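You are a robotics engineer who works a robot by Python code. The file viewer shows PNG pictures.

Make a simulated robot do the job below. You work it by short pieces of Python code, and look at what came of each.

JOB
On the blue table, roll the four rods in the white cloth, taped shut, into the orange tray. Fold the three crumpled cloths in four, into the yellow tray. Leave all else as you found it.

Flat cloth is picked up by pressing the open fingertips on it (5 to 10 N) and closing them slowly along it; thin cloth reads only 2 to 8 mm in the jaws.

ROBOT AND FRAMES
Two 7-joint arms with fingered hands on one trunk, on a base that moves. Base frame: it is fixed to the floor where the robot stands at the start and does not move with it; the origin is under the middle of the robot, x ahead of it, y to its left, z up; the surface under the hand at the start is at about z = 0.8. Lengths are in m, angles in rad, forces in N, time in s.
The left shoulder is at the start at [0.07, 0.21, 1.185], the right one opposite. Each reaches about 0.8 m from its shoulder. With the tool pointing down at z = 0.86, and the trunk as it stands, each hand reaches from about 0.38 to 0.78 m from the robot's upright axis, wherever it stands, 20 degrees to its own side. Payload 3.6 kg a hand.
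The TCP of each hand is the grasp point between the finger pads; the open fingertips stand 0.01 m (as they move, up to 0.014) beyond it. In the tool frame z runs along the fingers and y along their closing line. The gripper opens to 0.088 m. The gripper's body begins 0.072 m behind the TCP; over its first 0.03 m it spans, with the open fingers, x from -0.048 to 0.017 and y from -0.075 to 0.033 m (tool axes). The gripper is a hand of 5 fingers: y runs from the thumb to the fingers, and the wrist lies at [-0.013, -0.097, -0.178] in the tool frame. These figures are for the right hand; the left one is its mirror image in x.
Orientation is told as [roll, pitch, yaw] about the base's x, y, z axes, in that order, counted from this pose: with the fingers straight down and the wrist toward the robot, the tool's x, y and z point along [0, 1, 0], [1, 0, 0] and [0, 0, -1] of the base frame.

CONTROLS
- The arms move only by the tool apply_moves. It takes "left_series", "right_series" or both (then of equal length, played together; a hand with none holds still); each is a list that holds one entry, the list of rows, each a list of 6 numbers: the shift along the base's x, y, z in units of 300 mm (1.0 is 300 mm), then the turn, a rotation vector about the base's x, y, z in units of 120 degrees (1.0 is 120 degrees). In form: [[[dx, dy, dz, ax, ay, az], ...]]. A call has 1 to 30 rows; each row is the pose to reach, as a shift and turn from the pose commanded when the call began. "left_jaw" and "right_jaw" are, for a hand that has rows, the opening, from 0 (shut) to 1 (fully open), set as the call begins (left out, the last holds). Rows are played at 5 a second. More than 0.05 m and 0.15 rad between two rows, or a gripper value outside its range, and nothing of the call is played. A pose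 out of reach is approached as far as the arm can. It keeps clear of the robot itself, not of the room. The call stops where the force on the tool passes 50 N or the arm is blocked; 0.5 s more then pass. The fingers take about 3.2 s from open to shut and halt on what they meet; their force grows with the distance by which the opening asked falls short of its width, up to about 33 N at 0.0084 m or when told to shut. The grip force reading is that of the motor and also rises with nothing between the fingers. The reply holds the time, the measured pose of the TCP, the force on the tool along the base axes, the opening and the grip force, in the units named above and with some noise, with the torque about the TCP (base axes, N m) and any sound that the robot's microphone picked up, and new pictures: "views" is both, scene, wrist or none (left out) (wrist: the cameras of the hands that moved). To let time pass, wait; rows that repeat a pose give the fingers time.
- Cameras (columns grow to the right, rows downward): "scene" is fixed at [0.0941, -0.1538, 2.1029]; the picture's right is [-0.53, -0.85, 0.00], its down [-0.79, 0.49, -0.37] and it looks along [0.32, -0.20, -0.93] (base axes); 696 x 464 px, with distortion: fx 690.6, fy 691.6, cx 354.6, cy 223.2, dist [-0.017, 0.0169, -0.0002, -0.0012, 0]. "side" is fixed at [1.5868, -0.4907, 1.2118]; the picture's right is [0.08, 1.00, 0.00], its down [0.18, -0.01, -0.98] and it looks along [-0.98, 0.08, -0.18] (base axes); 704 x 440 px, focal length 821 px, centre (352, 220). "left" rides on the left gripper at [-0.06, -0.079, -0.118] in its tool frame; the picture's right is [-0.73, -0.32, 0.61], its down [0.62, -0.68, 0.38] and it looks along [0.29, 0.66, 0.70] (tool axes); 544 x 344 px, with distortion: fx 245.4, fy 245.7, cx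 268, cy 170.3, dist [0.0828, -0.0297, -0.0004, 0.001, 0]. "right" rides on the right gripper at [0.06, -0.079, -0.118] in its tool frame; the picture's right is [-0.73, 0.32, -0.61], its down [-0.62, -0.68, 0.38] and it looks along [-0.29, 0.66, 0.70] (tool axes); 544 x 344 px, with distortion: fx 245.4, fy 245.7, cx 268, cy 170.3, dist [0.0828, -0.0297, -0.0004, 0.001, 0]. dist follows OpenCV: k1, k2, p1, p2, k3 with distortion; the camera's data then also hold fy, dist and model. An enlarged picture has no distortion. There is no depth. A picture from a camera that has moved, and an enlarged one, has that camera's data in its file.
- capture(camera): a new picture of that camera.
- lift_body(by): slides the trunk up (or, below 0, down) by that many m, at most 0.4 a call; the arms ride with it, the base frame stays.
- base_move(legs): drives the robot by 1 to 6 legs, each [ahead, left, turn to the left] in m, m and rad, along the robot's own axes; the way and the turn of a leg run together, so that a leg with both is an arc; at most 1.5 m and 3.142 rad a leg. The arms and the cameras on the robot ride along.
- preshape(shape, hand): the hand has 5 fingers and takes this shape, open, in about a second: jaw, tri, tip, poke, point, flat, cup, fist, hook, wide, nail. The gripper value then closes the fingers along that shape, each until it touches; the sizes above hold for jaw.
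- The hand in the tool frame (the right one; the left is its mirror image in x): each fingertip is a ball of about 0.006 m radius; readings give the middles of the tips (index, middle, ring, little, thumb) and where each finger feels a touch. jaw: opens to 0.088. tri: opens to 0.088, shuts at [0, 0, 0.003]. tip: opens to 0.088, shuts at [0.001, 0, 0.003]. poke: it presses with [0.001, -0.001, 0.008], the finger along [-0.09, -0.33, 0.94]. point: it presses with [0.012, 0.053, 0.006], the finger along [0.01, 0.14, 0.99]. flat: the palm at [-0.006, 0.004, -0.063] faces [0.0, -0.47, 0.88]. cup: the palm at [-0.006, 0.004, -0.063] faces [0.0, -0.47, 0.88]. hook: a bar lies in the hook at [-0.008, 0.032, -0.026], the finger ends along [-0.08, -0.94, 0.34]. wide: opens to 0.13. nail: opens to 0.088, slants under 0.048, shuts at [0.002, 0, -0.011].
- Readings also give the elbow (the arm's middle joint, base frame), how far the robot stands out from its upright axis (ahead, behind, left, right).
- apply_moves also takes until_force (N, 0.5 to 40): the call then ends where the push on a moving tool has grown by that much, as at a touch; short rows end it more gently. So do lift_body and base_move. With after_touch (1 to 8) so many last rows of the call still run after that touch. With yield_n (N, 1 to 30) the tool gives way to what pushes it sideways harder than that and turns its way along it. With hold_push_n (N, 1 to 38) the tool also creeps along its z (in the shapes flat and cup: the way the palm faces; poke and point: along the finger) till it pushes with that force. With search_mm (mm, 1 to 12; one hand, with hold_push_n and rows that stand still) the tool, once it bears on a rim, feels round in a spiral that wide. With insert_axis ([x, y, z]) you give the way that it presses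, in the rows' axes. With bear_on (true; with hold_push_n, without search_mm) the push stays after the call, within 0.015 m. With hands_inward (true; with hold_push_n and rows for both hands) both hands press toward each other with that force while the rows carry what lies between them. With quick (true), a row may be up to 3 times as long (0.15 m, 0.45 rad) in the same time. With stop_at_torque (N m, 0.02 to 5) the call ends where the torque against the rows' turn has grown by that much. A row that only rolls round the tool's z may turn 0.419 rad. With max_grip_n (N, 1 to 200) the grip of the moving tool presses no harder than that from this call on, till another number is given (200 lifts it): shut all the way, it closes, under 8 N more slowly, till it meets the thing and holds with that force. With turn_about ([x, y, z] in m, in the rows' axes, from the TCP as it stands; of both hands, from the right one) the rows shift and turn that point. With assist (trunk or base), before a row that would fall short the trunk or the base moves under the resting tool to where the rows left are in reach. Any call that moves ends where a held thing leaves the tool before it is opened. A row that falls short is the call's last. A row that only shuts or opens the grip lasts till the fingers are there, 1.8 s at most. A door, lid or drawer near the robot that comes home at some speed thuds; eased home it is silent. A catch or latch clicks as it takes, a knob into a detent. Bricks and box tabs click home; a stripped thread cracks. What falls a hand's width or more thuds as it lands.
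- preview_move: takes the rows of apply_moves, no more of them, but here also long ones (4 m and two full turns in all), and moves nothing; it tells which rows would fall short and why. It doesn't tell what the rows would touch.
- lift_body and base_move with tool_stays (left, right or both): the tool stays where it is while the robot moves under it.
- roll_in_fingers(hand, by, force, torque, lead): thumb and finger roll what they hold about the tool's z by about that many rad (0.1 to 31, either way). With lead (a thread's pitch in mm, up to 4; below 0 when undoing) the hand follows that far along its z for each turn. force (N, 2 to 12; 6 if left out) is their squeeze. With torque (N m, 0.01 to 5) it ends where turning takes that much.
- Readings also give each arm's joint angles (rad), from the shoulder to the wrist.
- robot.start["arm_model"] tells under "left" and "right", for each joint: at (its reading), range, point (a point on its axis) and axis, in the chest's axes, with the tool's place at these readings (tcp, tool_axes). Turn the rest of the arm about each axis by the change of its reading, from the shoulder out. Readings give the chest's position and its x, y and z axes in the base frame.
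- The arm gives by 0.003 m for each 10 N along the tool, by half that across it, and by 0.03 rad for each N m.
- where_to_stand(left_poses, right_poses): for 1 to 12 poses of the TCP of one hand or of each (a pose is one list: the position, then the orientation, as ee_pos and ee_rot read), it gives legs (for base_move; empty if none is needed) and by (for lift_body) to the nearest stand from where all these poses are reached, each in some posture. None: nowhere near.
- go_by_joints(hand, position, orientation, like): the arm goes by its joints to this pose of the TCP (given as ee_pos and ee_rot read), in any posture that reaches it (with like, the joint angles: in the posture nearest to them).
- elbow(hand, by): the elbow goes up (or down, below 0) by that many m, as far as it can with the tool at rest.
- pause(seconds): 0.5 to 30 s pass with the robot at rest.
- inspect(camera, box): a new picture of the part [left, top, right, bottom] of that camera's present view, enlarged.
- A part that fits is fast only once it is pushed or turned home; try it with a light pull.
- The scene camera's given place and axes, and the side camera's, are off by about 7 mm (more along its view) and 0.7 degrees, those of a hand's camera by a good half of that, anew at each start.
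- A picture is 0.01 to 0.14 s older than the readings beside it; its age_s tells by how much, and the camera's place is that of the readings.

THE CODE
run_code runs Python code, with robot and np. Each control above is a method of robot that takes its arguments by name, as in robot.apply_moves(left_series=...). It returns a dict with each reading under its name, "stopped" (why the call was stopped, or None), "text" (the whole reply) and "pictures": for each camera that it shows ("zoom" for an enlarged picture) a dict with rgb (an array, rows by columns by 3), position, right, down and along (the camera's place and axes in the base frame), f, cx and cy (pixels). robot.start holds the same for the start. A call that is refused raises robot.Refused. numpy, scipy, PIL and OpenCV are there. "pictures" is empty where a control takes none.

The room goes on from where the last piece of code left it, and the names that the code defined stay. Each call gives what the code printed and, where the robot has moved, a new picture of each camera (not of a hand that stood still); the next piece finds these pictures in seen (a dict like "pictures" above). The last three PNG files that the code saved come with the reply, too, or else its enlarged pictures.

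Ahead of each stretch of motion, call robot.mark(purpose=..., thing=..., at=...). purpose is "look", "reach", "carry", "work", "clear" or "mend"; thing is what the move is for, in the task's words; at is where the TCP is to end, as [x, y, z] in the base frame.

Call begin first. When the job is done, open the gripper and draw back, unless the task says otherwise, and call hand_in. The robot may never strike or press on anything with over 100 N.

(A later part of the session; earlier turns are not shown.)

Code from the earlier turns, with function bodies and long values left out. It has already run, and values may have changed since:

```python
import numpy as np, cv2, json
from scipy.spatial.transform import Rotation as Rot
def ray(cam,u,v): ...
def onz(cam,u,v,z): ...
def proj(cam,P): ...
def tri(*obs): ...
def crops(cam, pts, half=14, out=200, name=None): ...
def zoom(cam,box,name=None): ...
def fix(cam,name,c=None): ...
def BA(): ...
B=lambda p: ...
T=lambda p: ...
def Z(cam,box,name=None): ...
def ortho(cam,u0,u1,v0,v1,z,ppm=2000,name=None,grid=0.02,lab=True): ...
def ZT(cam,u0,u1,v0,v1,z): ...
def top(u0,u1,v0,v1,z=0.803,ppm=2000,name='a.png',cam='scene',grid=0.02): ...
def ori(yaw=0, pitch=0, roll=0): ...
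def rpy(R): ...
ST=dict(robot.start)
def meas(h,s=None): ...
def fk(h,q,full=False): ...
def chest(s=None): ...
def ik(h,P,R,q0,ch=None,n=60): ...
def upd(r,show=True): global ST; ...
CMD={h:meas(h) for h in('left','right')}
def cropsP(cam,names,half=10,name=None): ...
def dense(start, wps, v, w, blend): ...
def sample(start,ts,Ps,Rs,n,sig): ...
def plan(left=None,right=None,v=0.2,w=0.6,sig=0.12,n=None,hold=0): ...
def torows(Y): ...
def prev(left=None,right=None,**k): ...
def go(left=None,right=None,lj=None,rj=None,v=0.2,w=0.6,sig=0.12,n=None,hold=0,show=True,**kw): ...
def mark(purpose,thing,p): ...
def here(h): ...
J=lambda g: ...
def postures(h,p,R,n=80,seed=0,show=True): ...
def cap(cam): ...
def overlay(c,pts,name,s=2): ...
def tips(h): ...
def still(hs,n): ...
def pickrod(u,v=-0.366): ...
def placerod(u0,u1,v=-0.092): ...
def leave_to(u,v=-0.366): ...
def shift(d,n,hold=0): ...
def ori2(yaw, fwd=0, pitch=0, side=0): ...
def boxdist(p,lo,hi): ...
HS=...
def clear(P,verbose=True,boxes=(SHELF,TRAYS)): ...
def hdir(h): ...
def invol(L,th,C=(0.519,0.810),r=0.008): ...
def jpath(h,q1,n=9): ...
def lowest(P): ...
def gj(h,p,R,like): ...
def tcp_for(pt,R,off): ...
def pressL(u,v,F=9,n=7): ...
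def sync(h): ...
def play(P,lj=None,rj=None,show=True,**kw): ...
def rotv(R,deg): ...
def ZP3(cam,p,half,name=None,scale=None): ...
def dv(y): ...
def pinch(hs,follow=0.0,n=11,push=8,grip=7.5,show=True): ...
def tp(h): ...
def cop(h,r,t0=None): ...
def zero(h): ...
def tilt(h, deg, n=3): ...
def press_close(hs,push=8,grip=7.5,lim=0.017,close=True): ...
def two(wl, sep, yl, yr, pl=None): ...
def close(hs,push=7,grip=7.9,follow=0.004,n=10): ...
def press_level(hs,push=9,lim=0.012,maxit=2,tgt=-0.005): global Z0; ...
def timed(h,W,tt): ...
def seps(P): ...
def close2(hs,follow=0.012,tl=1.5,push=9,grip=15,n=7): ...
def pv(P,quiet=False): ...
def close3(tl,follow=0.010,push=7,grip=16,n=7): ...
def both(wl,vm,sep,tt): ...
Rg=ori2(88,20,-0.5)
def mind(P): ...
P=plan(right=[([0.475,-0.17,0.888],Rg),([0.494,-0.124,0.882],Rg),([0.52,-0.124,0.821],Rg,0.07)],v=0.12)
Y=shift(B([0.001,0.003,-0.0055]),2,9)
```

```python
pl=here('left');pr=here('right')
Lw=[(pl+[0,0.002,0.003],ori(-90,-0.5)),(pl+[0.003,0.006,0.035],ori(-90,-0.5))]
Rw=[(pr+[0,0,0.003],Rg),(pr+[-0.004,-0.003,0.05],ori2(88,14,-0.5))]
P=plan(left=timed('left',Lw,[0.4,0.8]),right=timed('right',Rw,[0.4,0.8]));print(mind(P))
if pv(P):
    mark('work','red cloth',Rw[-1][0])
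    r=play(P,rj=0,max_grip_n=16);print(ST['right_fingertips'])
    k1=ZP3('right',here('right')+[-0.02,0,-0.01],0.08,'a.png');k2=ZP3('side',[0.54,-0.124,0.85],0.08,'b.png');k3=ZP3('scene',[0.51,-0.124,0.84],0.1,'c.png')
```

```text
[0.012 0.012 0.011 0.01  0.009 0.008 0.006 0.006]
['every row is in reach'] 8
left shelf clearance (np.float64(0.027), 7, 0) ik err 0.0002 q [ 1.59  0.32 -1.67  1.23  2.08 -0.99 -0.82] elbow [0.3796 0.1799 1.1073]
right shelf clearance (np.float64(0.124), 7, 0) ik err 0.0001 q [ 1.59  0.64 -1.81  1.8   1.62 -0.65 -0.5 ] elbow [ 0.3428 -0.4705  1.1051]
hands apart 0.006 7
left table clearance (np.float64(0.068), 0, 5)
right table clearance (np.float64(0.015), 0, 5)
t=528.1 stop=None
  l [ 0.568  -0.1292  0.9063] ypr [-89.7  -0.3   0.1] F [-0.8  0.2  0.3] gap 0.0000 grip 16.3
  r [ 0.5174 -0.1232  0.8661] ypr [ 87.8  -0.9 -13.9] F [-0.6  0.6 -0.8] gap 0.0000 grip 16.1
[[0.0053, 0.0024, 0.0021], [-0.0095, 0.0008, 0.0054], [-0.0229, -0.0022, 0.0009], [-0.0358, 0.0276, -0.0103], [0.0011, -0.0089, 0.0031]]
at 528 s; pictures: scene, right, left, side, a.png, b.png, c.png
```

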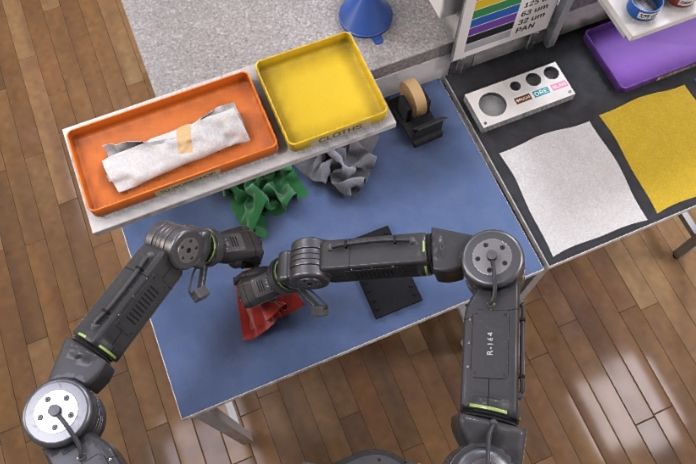

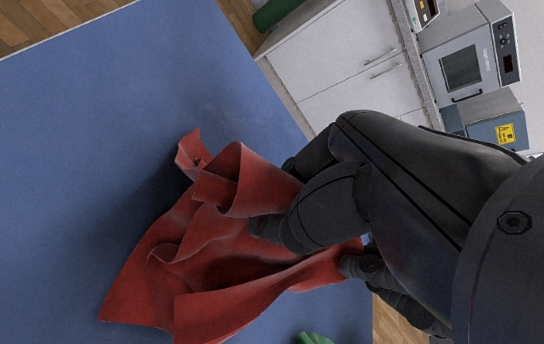

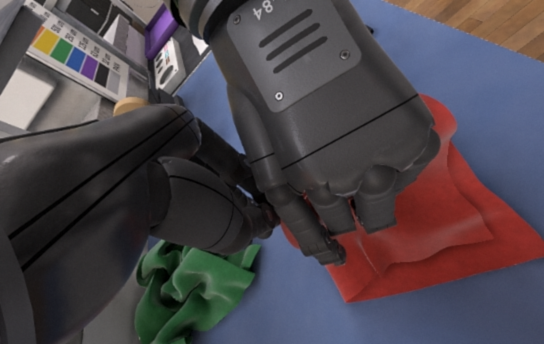

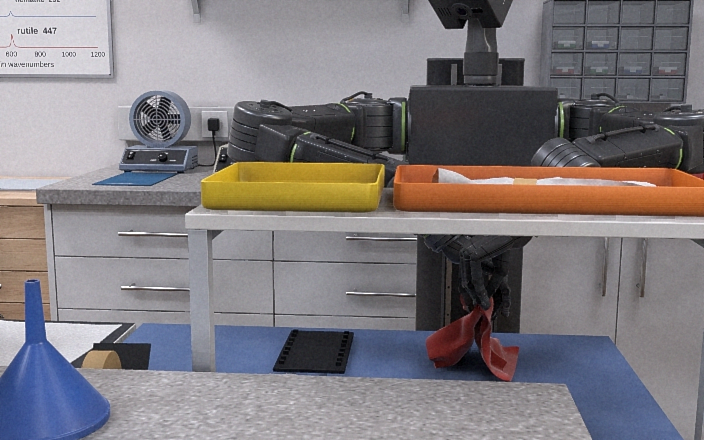

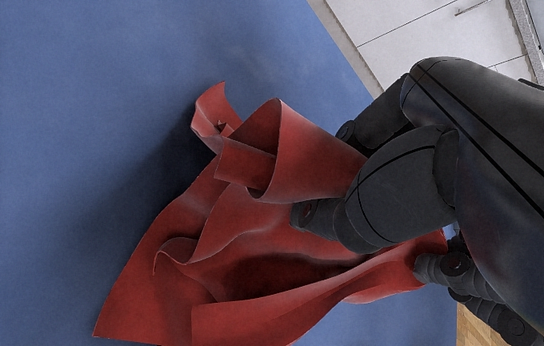

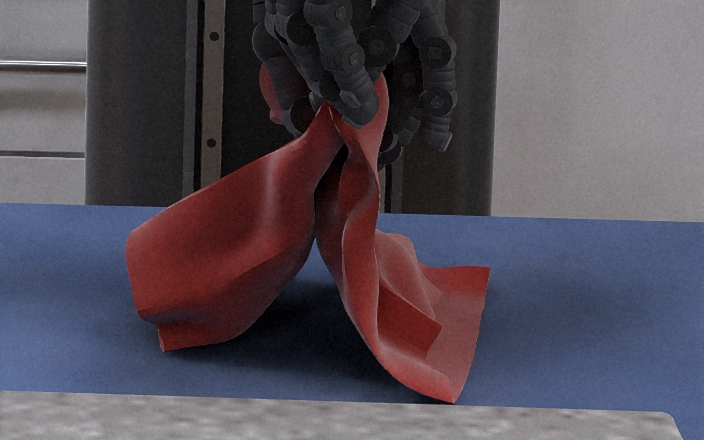

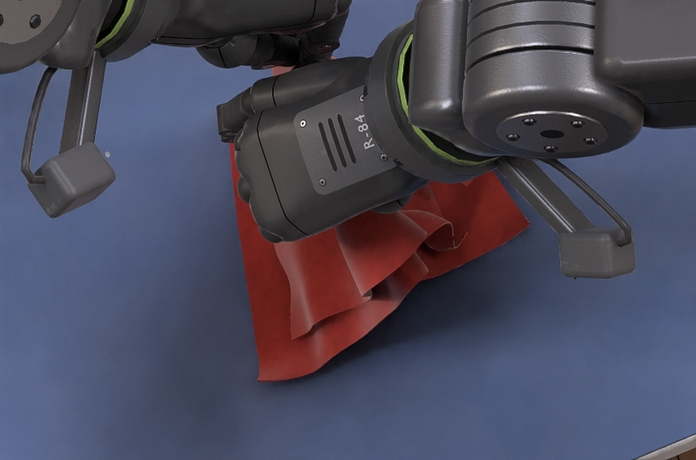

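```python
pl=here('left');pr=here('right')
Lw=[(pl+[0,0,-0.012],ori(-90,-0.5)),(pl+[0,0,-0.014],ori(-90,-0.5))]
Rw=[(pr+[-0.003,0,-0.01],ori2(88,18,-0.5)),([0.452,-0.122,0.89],ori2(88,30,-0.5))]
P=plan(left=timed('left',Lw,[1.1,0.8]),right=timed('right',Rw,[1.1,0.8]));print(mind(P))
if pv(P):
    mark('mend','red cloth',Rw[-1][0])
    r=play(P,rj=J(0.045));print(ST['right_fingertips'])
    k1=ZP3('right',[0.49,-0.12,0.84],0.08,'a.png');k2=ZP3('side',[0.54,-0.124,0.85],0.08,'b.png');k3=ZP3('left',[0.49,-0.124,0.84],0.08,'c.png')
```

```text
[0.006 0.007 0.008 0.01  0.011 0.013 0.019 0.032 0.045 0.054 0.056 0.056]
['every row is in reach'] 12
left shelf clearance (np.float64(0.026), 2, 0) ik err 0.0002 q [ 1.56  0.32 -1.67  1.23  2.06 -0.98 -0.83] elbow [0.3796 0.1799 1.099 ]
right shelf clearance (np.float64(0.125), 0, 0) ik err 0.0002 q [ 1.6   0.77 -1.82  2.25  0.85 -0.71  0.1 ] elbow [ 0.3202 -0.5028  1.1071]
hands apart 0.006 0
left table clearance (np.float64(0.088), 11, 5)
right table clearance (np.float64(0.056), 5, 5)
t=531.2 stop=None
  l [ 0.5684 -0.1285  0.8924] ypr [-89.8  -0.3   0.1] F [-0.4 -1.   0.1] gap 0.0000 grip 15.9
  r [ 0.4523 -0.1217  0.8896] ypr [ 88.1  -1.6 -29.7] F [-0.4  0.6  0. ] gap 0.0451 grip 0.1
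[[0.005, 0.0284, 0.0035], [-0.0085, 0.0278, 0.0035], [-0.0229, 0.0286, -0.0004], [-0.0358, 0.0313, -0.0101], [-0.0007, -0.029, 0.0021]]
at 531 s; pictures: scene, right, left, side, a.png, b.png, c.png
```

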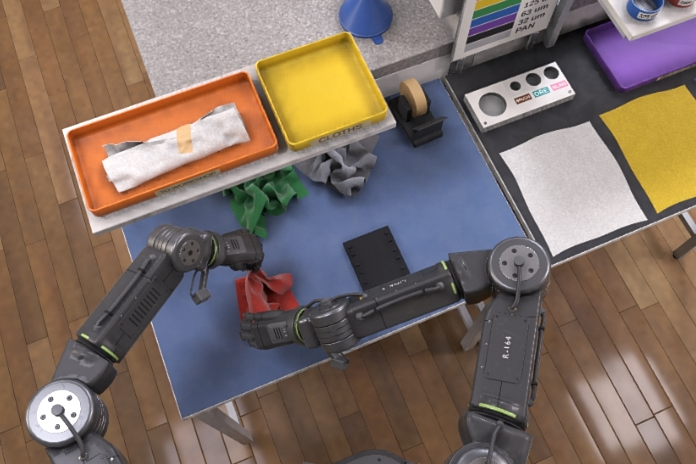

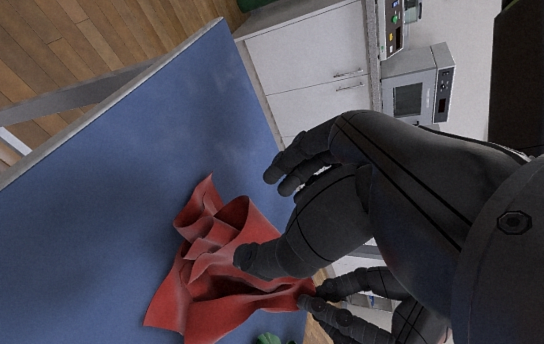

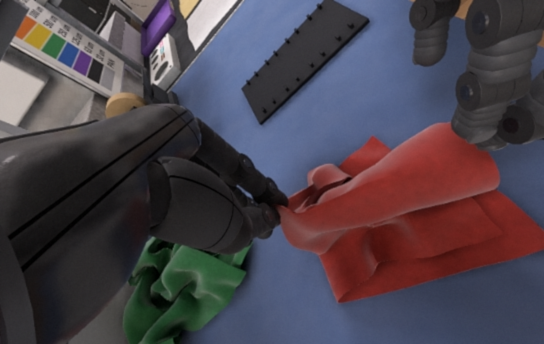

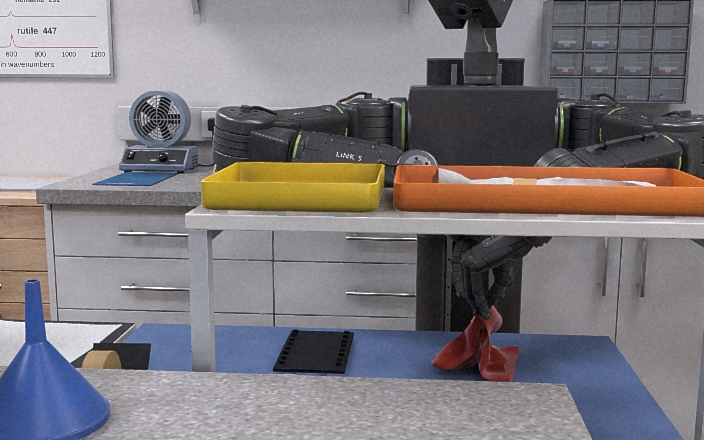

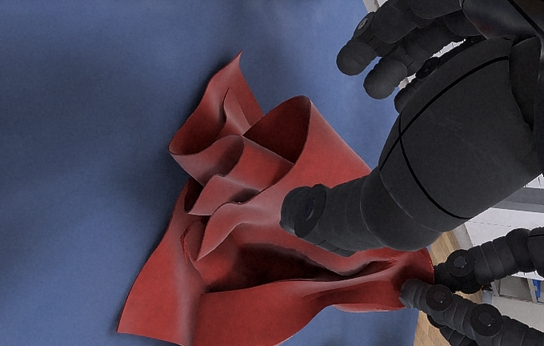

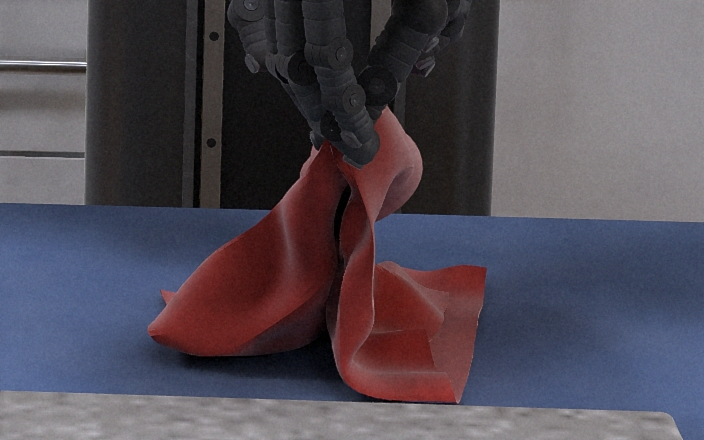

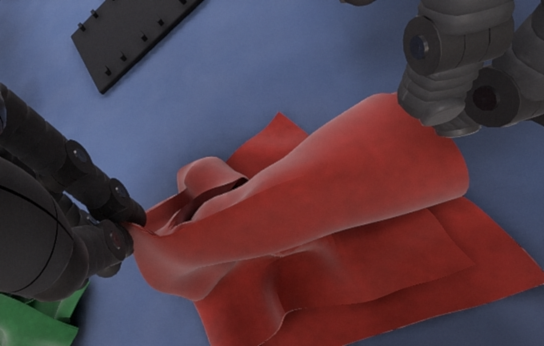

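```python
cl_=cap('left');cr_=cap('right');cs_=cap('side')
for nm,ob in dict(RN=[(k1,119,332),(k3,280,114)],LN=[(k1,240,52),(k2,486,267)],LF=[(cl_,338,301),(k2,460,403)]).items():
    p,e=tri(*ob);print(nm,T(p).round(4),e)
print(T(onz(k1,119,332,0.803)),T(onz(cr_,185,335,0.803)))
k4=ZP3('scene',[0.54,-0.135,0.82],0.07,'a.png');k5=ZP3('right',[0.53,-0.19,0.81],0.06,'b.png');ortho(k4,0.46,0.62,-0.24,-0.04,0.805,4000,'c.png',0.01);
```

```text
RN [ 0.4893 -0.1886  0.8067] [0.0007, 0.0007]
LN [ 0.4667 -0.066   0.8093] [0.0001, 0.0001]
LF [ 0.5894 -0.0922  0.8024] [0.0021, 0.0021]
[ 0.4921 -0.1877  0.803 ] [ 0.538  -0.1816  0.803 ]
at 531 s; pictures: a.png, b.png, c.png
```

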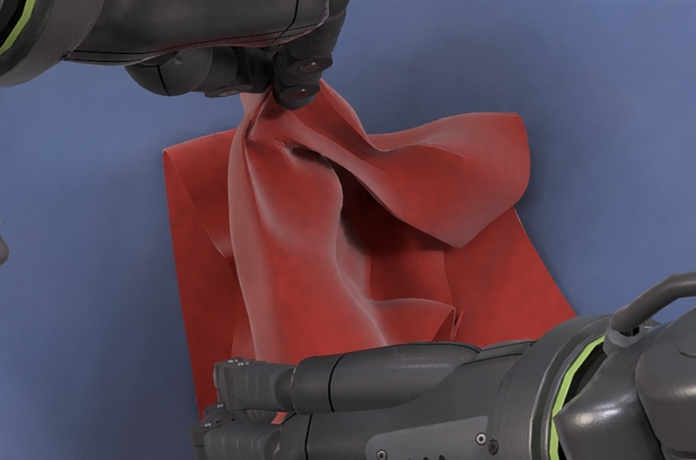

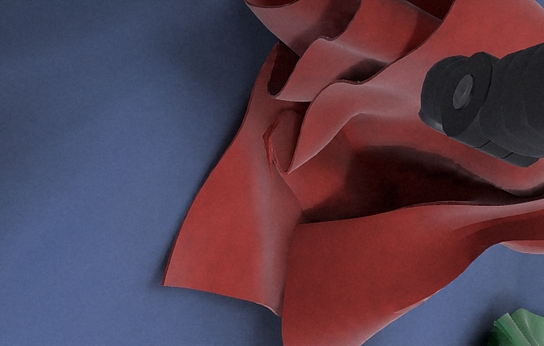

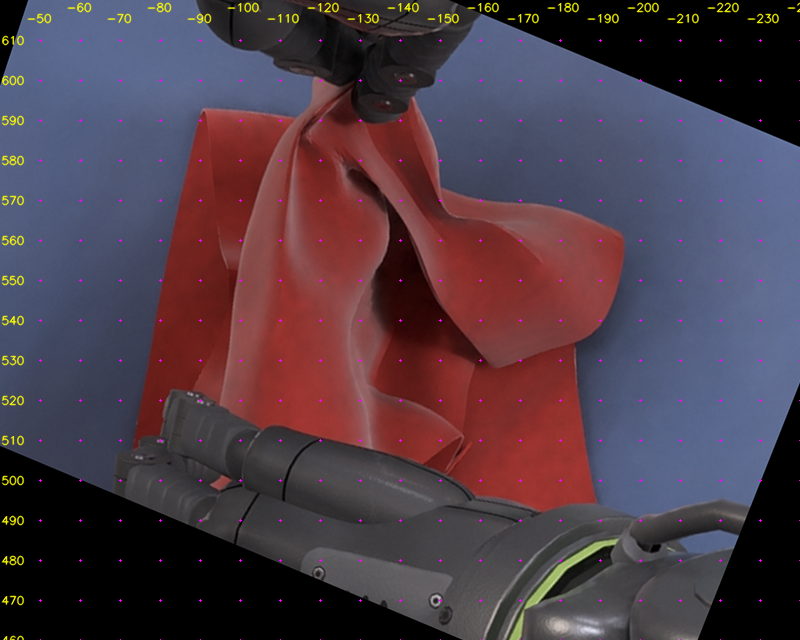

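```python
Rr_=ori2(88,10,6);off=np.array(ST['right_fingertips'][0])
t1=tcp_for([0.499,-0.177,0.8095],Rr_,off);print(t1)
Rw=[([0.47,-0.19,0.875],ori2(88,18,3)),(t1+[0,-0.003,0.03],Rr_),(t1,Rr_)]
P=plan(right=timed('right',Rw,[0.6,0.5,0.5]))
if pv(P):
    mark('mend','red cloth',t1+[0,-0.07,0])
    play(P,show=False)
    r=play(still(['right'],2),hold_push_n=3,show=False)
    k1=ZP3('right',[0.51,-0.17,0.81],0.06,'a.png')
    r=play({'right':shift(B([-0.012,-0.07,0]),7)},hold_push_n=3)
    k2=ZP3('side',[0.54,-0.144,0.84],0.09,'b.png');top(0.40,0.66,-0.30,0.04,0.803,2500,'c.png');
```

```text
[ 0.5018 -0.205   0.8166]
['every row is in reach'] 10
right shelf clearance (np.float64(0.13), 6, 0) ik err 0.0002 q [ 1.6   0.78 -1.94  1.82  1.68 -0.67 -0.65] elbow [ 0.3179 -0.5054  1.104 ]
right table clearance (np.float64(0.009), 9, 5)
t=536.4 stop=None
  l [ 0.5682 -0.1295  0.8923] ypr [-89.8  -0.2   0.1] F [-0.2 -1.5 -0.2] gap 0.0000 grip 16.2
  r [ 0.4904 -0.2754  0.814 ] ypr [ 86.9   5.5 -10. ] F [-0.3 -0.1  0.8] gap 0.0449 grip 0.0
   ['right_touch: [[0.0083, 0.0295, 0.0096], -, -, -, -]']
at 536 s; pictures: scene, right, side, a.png, b.png, c.png
```

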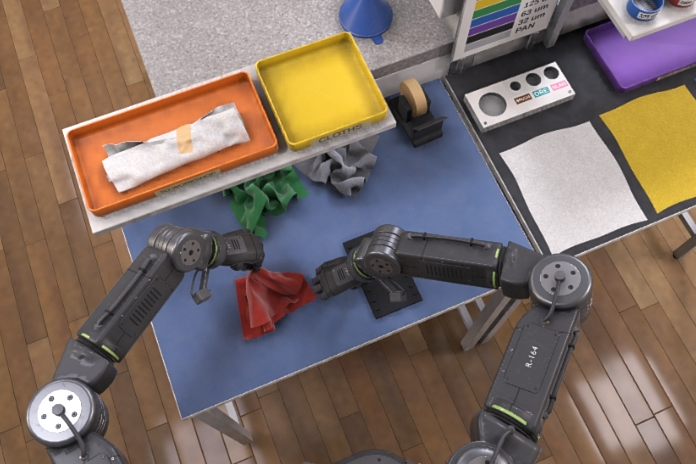

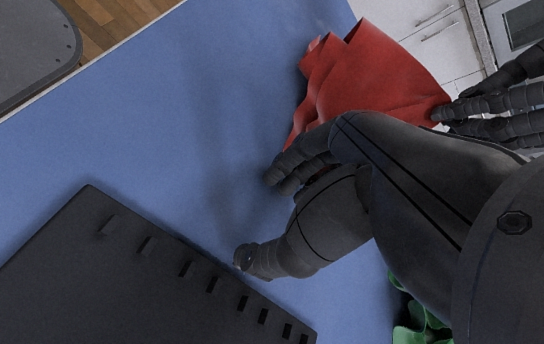

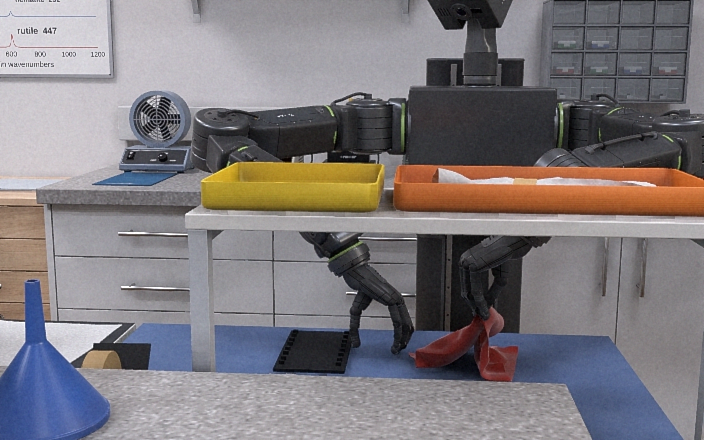

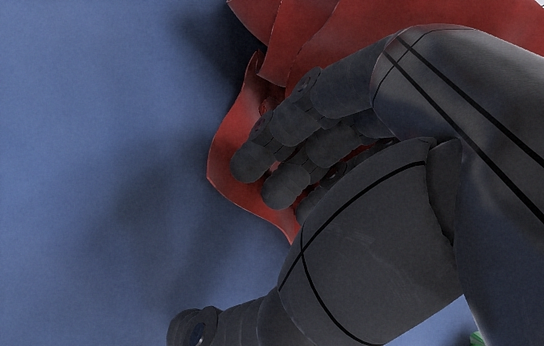

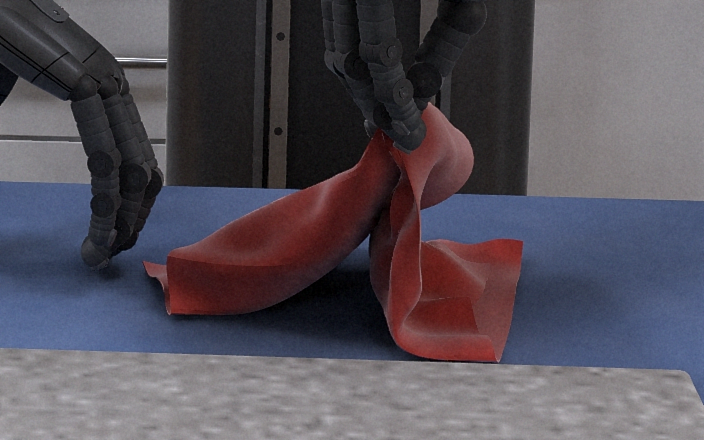

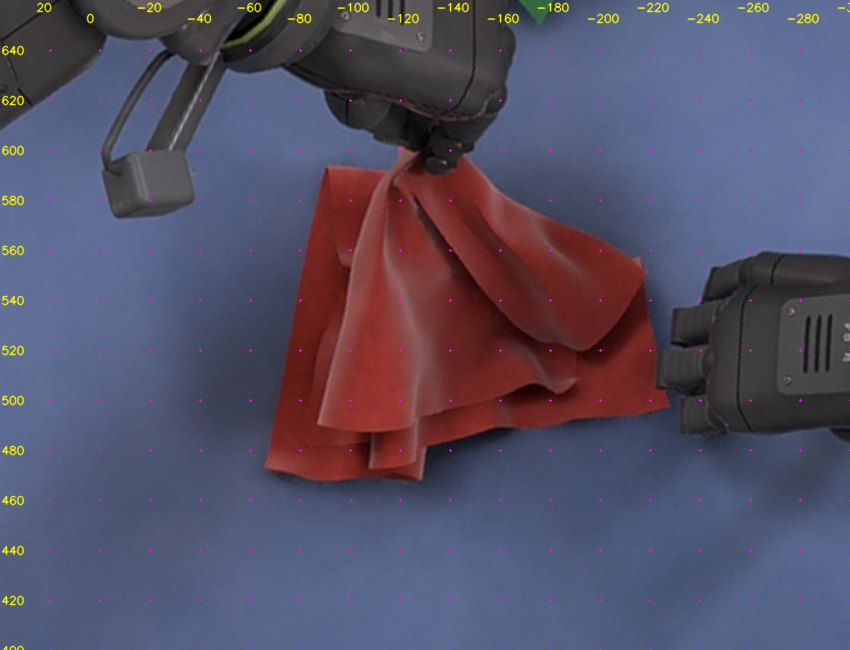

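```python
pl=here('left');pr=here('right')
Lw=[([0.585,-0.128,0.845],ori(-90,-0.5))]
Rw=[(pr+[0.002,0.01,0.02],Rr_)]
P=plan(left=timed('left',Lw,[0.6]),right=timed('right',Rw,[0.6]))
mark('mend','red cloth',Lw[-1][0])
if pv(P):
    play(P,show=False)
    Rl_=ori2(-88,10,6)
    Lw=[([0.59,-0.128,0.85],ori(-90,-0.5)),([0.585,-0.115,0.885],ori(-90,0)),([0.485,-0.045,0.86],Rl_)]
    Rw=[([0.497,-0.258,0.838],Rr_),([0.503,-0.25,0.84],Rr_),([0.507,-0.246,0.84],Rr_)]
    P=plan(left=timed('left',Lw,[0.7,0.4,0.9]),right=timed('right',Rw,[0.7,0.4,0.9]))
    if pv(P):
        r=play(P,lj=J(0.04),rj=J(0.04))
        k1=ZP3('left',[0.49,-0.08,0.81],0.07,'a.png');k2=ZP3('side',[0.54,-0.144,0.83],0.09,'b.png');k3=top(0.40,0.66,-0.30,0.04,0.803,2500,'c.png');print(ST['left_fingertips'],ST['right_fingertips'])
```

```text
['every row is in reach'] 5
left shelf clearance (np.float64(0.015), 3, 0) ik err 0.0001 q [ 1.46  0.26 -1.67  1.08  2.07 -0.96 -0.96] elbow [0.3808 0.1611 1.0705]
right shelf clearance (np.float64(0.139), 4, 0) ik err 0.0001 q [ 1.58  0.97 -1.87  1.87  1.75 -0.77 -0.81] elbow [ 0.2764 -0.5475  1.1011]
hands apart 0.055 4
left table clearance (np.float64(0.04), 4, 5)
right table clearance (np.float64(0.008), 0, 5)
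['every row is in reach'] 12
left shelf clearance (np.float64(0.007), 4, 0) ik err 0.0001 q [ 1.67  0.69 -1.89  1.9   1.61 -0.74 -0.41] elbow [0.3329 0.2843 1.1222]
right shelf clearance (np.float64(0.124), 10, 0) ik err 0.0001 q [ 1.59  0.9  -1.85  1.82  1.76 -0.78 -0.78] elbow [ 0.2934 -0.5325  1.1022]
hands apart 0.041 7
left table clearance (np.float64(0.041), 0, 5)
right table clearance (np.float64(0.027), 0, 5)
t=541.5 stop=None
  l [ 0.4851 -0.0447  0.8598] ypr [-86.8   5.7  10. ] F [-0.  -1.1 -1.1] gap 0.0386 grip 0.0
  r [ 0.5069 -0.2456  0.8403] ypr [ 86.8   5.6 -10. ] F [-0.8 -0.3 -0.1] gap 0.0399 grip 0.0
[[-0.0049, 0.0261, 0.0039], [0.0097, 0.0257, 0.0045], [0.0235, 0.026, -0.0003], [0.0356, 0.0287, -0.0091], [-0.0001, -0.026, 0.0034]] [[0.0051, 0.0268, 0.0024], [-0.0091, 0.026, 0.0028], [-0.0229, 0.0261, 0.0003], [-0.0361, 0.028, -0.0097], [-0.0003, -0.0276, 0.0021]]
at 541 s; pictures: scene, right, left, side, a.png, b.png, c.png
```

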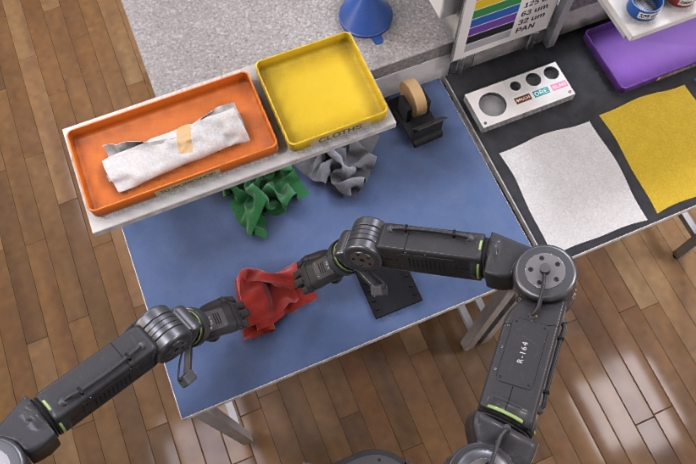

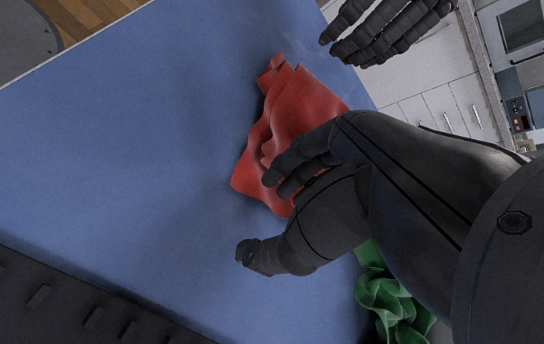

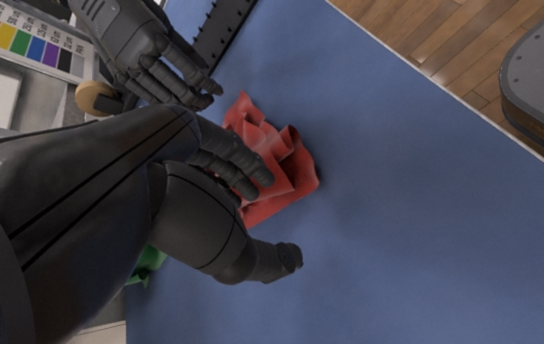

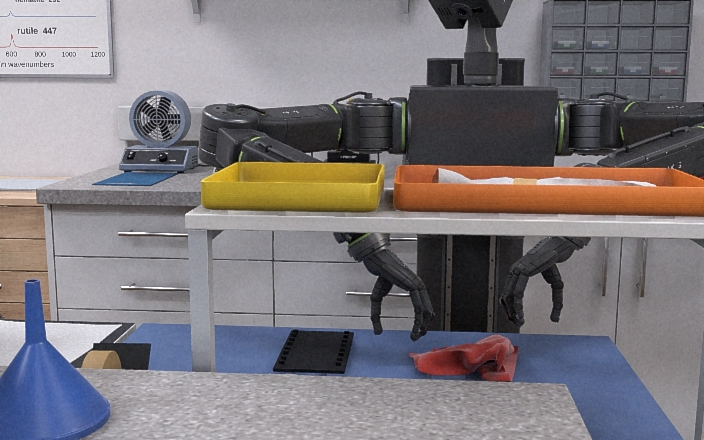

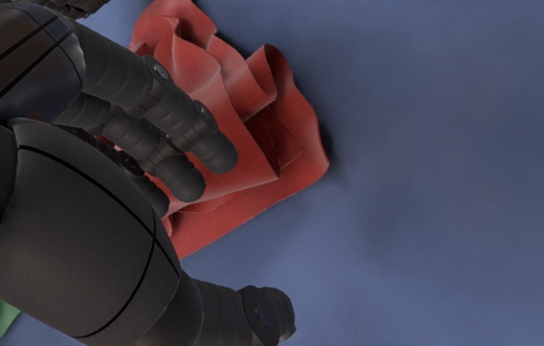

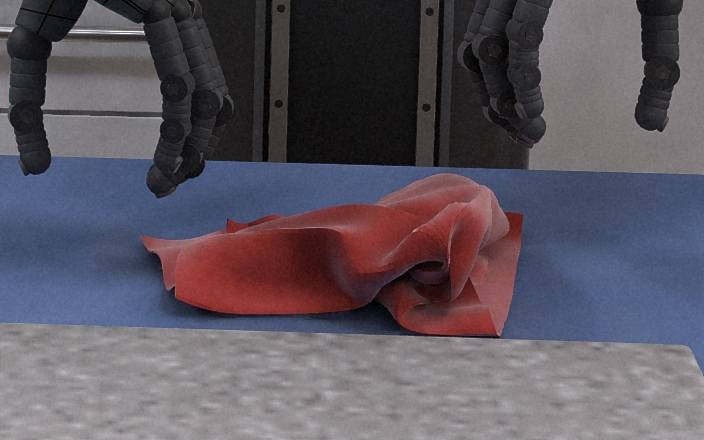

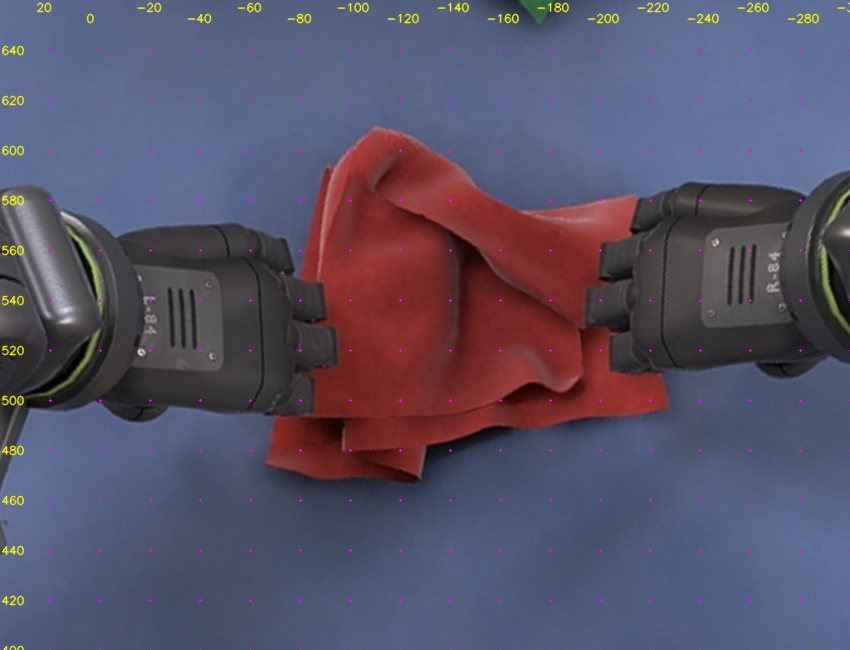

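```python
tL=tcp_for([0.4835,-0.0755,0.8095],Rl_,ST['left_fingertips'][0]);tR=tcp_for([0.507,-0.213,0.8095],Rr_,ST['right_fingertips'][0]);print(tL,tR)
P=plan(left=timed('left',[(tL+[0,0.003,0.018],Rl_),(tL,Rl_)],[0.4,0.4]),right=timed('right',[(tR+[0,-0.002,0.015],Rr_),(tR,Rr_)],[0.4,0.4]))
if pv(P):
    play(P,show=False)
    r=play(still(['left','right'],2),hold_push_n=5.5,show=False)
    r=play({'left':shift(B([-0.006,0.08,0]),9),'right':shift(B([-0.03,-0.015,0]),9)},hold_push_n=5.5)
    k1=ZP3('left',[0.51,-0.05,0.81],0.09,'a.png');k2=ZP3('side',[0.54,-0.114,0.83],0.1,'b.png');k3=top(0.40,0.66,-0.30,0.04,0.803,2500,'c.png')
```

```text
[ 0.4863 -0.0498  0.8167] [ 0.5102 -0.2396  0.8153]
['every row is in reach'] 6
left shelf clearance (np.float64(0.144), 0, 0) ik err 0.0002 q [ 1.6   0.64 -1.95  1.85  1.54 -0.65 -0.4 ] elbow [0.3405 0.2735 1.1046]
right shelf clearance (np.float64(0.123), 2, 0) ik err 0.0001 q [ 1.53  0.86 -1.86  1.78  1.73 -0.73 -0.79] elbow [ 0.3005 -0.5241  1.0911]
hands apart 0.053 5
left table clearance (np.float64(0.009), 5, 5)
right table clearance (np.float64(0.008), 5, 5)
t=546.6 stop=None
  l [0.4809 0.0306 0.8133] ypr [-86.9   5.4  10.1] F [-0.3 -3.1  1.4] gap 0.0377 grip 0.2
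  r [ 0.4825 -0.253   0.8137] ypr [ 86.6   5.1 -10.3] F [3.3 2.7 6.5] gap 0.0401 grip 0.1
   ['left_touch: [[-0.0085, 0.024, 0.0098], -, -, -, -]', 'right_touch: [[0.0089, 0.0258, 0.0096], -, -, -, -]']
at 547 s; pictures: scene, right, left, side, a.png, b.png, c.png
```

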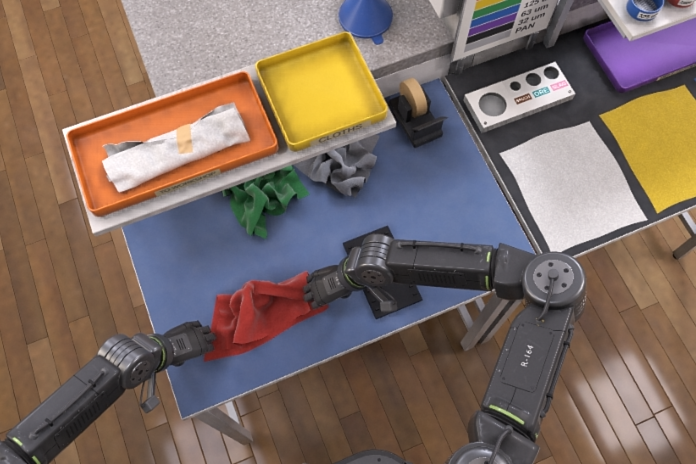

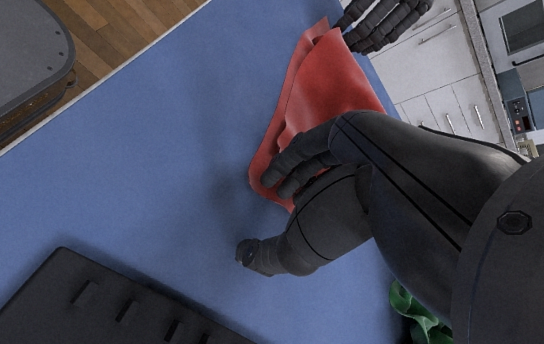

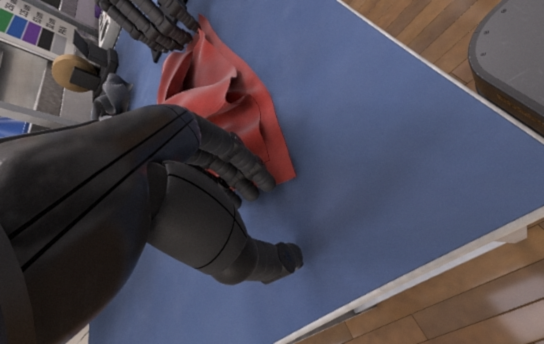

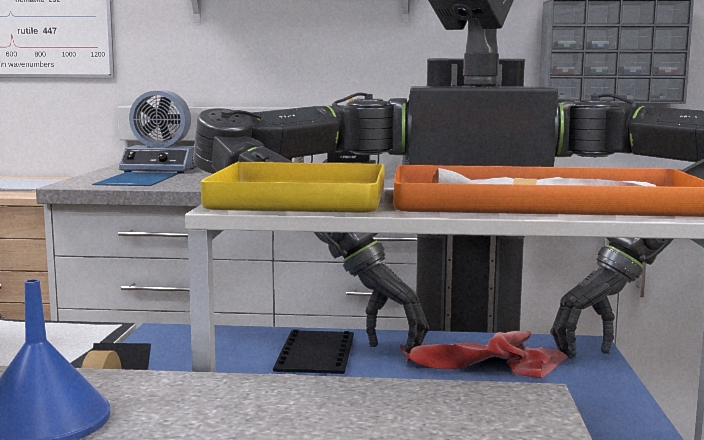

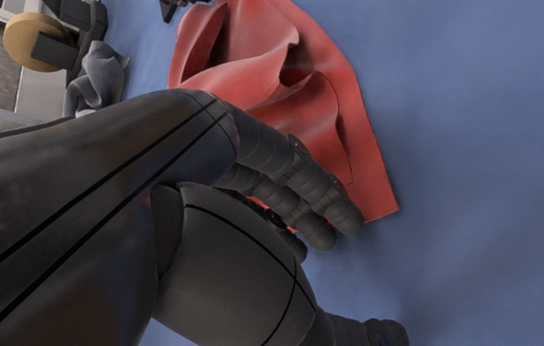

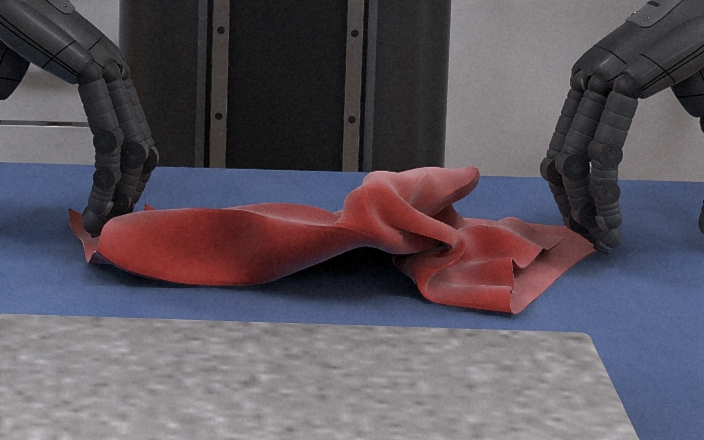

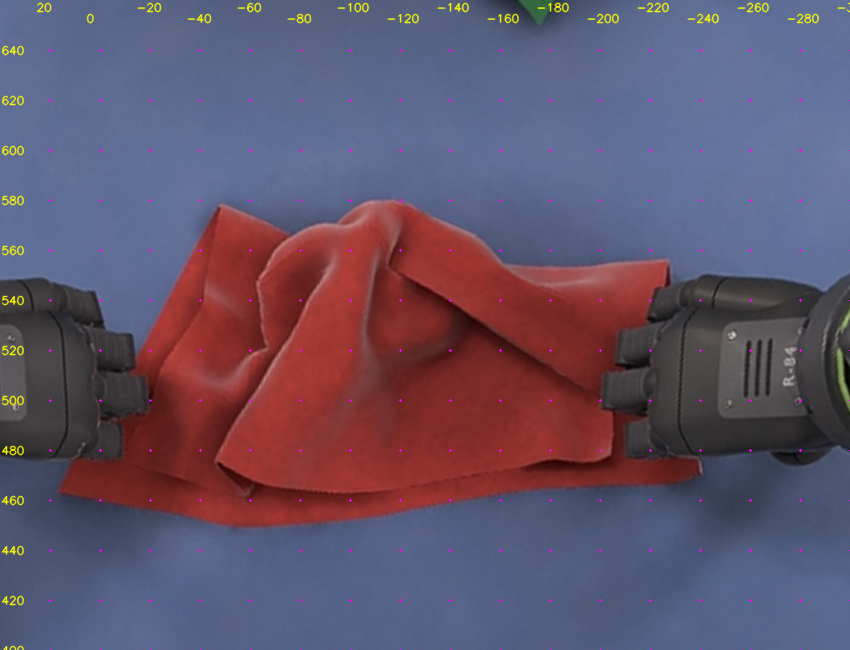

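```python
pl=here('left');pr=here('right')
Rl2=ori(-92,6);Rr2=ori(88,6)
a=tcp_for([0.481,-0.031,0.8095],Rl2,ST['left_fingertips'][0]);b=tcp_for([0.486,-0.19,0.8095],Rr2,ST['right_fingertips'][0])
P=plan(left=timed('left',[(pl+[0,0,0.022],Rl_),(a+[0,0.002,0.025],Rl2),(a,Rl2)],[0.35,0.45,0.4]),right=timed('right',[(pr+[0,0,0.022],Rr_),(b+[0,0,0.025],Rr2),(b,Rr2)],[0.35,0.45,0.4]))
if pv(P):
    mark('mend','red cloth',b+[0.025,0,0])
    play(P,show=False)
    r=play(still(['left','right'],2),hold_push_n=3.5,show=False)
    r=play({'left':shift(B([0.027,-0.004,0]),4),'right':shift(B([0.024,0.002,0]),4)},hold_push_n=3.5)
    pl=here('left');pr=here('right')
    P=plan(left=timed('left',[(pl+[0,0,0.025],Rl2),([0.465,-0.018,0.836],ori(-99,-0.5))],[0.35,0.5]),right=timed('right',[(pr+[0,0,0.025],Rr2),([0.474,-0.208,0.836],ori(90,-0.5))],[0.35,0.5]))
    r=play(P)
    k1=ZP3('left',[0.47,-0.02,0.805],0.06,'a.png');k2=ZP3('right',[0.475,-0.205,0.805],0.06,'b.png');k3=top(0.40,0.66,-0.30,0.04,0.803,2500,'c.png')
```

```text
['every row is in reach'] 8
left shelf clearance (np.float64(0.108), 5, 0) ik err 0.0002 q [ 1.56  0.7  -1.88  1.7   1.91 -0.84 -0.8 ] elbow [0.3312 0.2868 1.0927]
right shelf clearance (np.float64(0.109), 5, 0) ik err 0.0002 q [ 1.53  0.77 -1.84  1.71  1.88 -0.85 -0.77] elbow [ 0.3175 -0.5034  1.0887]
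hands apart 0.064 7
left table clearance (np.float64(0.006), 7, 5)
right table clearance (np.float64(0.005), 7, 5)
t=551.2 stop=None
  l [ 0.5135 -0.0142  0.8133] ypr [-92.3   5.8  -0.1] F [-2.5  0.1  3. ] gap 0.0396 grip 0.0
  r [ 0.5123 -0.2143  0.8137] ypr [87.9  5.9  0.3] F [-2.1 -1.   2.9] gap 0.0405 grip 0.0
t=553.2 stop=None
  l [ 0.466  -0.0173  0.8352] ypr [-98.8  -0.5  -0.2] F [-0.  -0.6  0. ] gap 0.0389 grip 0.0
  r [ 0.4756 -0.2076  0.8363] ypr [89.8 -0.2 -0.1] F [0.2 0.1 0.2] gap 0.0405 grip 0.0
at 553 s; pictures: scene, right, left, side, a.png, b.png, c.png
```

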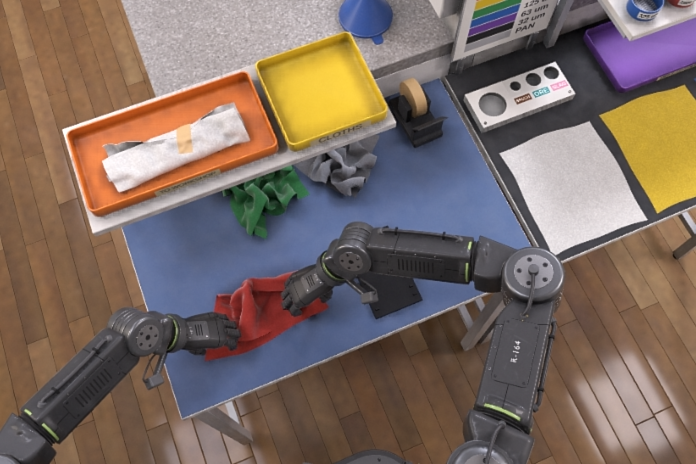

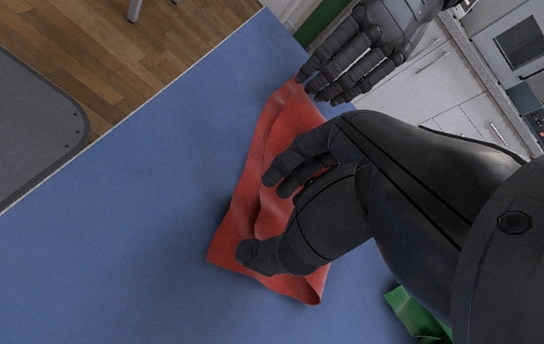

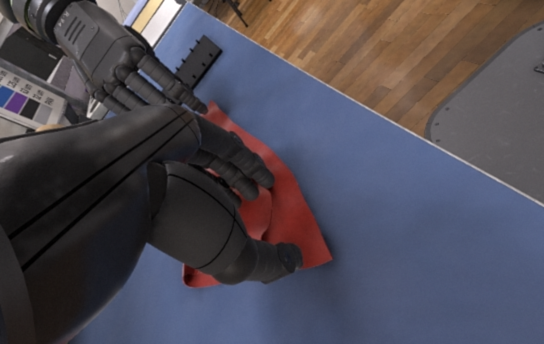

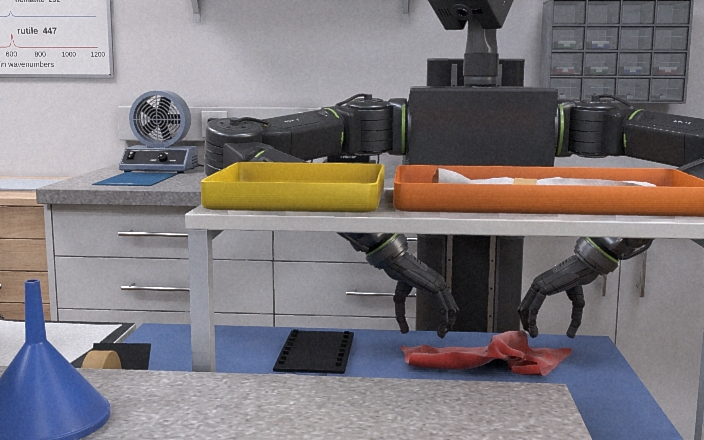

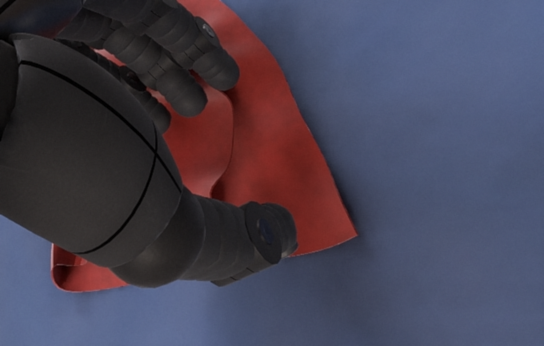

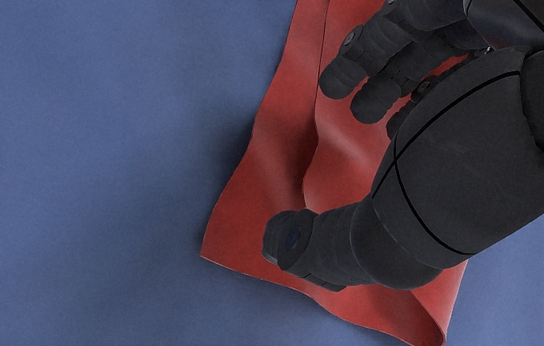

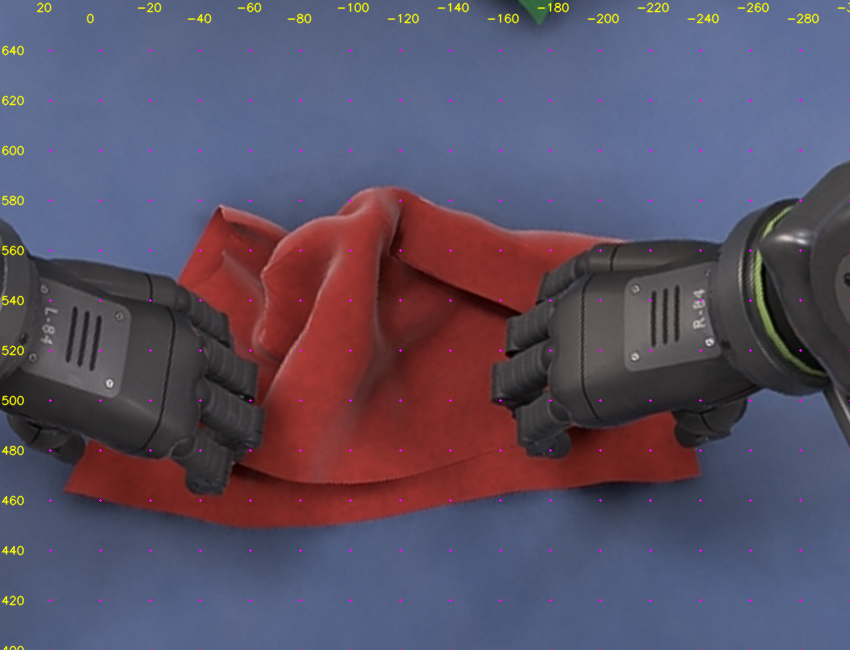

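```python
tl_=T(onz(k1,357,235,0.804));tr_=T(onz(k2,201,255,0.804));print(tl_,T(onz(k1,288,85,0.803)),tr_,T(onz(k2,270,85,0.803)))
gl=np.array([tl_[0],tl_[1],0.8])+0.008*dv(-11)+0.009*dv(-101)+0.026*dv(-101)
gr=np.array([tr_[0],tr_[1],0.8])+0.007*dv(2)+0.007*dv(92)+0.0265*dv(92)
print(gl,gr)
Lw=[(gl+[0,0,0.025],ori(-101,-0.5)),(gl+[0,0,0.0115],ori(-101,-0.5))];Rw=[(gr+[0,0,0.025],ori(92,-0.4)),(gr+[0,0,0.0118],ori(92,-0.4))]
P=plan(left=timed('left',Lw,[0.25,0.3]),right=timed('right',Rw,[0.25,0.3]))
if pv(P):
    mark('mend','red cloth',gr+[0,0,0.01])
    play(P,show=False)
    r=press_level(['left','right'],push=7,lim=0.02,maxit=1,tgt=-0.004)
    k1=ZP3('left',here('left'),0.05,'a.png');k2=ZP3('right',here('right'),0.05,'b.png')
```

```text
[0.4595 0.0112 0.804 ] [ 0.4478 -0.0448  0.803 ] [ 0.4668 -0.2379  0.804 ] [ 0.4606 -0.1741  0.803 ]
[ 0.4607 -0.0247  0.8   ] [ 0.4727 -0.2042  0.8   ]
['every row is in reach'] 5
left shelf clearance (np.float64(0.118), 0, 0) ik err 0.0001 q [ 1.47  0.73 -1.8   1.74  2.01 -0.86 -1.01] elbow [0.3243 0.2943 1.0724]
right shelf clearance (np.float64(0.123), 0, 0) ik err 0.0002 q [ 1.42  0.83 -1.74  1.76  1.93 -0.83 -0.9 ] elbow [ 0.3052 -0.5158  1.0675]
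hands apart 0.044 3
left table clearance (np.float64(0.007), 4, 5)
right table clearance (np.float64(0.007), 4, 5)
cop {'left': (array([-0.0018, -0.0344]), np.float64(-7.2)), 'right': (array([-0.0101, -0.0036]), np.float64(-8.8))} [None, None]
cop {'left': (array([-0.0162,  0.0379]), np.float64(-6.5)), 'right': (array([-0.019 ,  0.0119]), np.float64(-6.8))} [None, None]
at 557 s; pictures: scene, right, left, side, a.png, b.png
```

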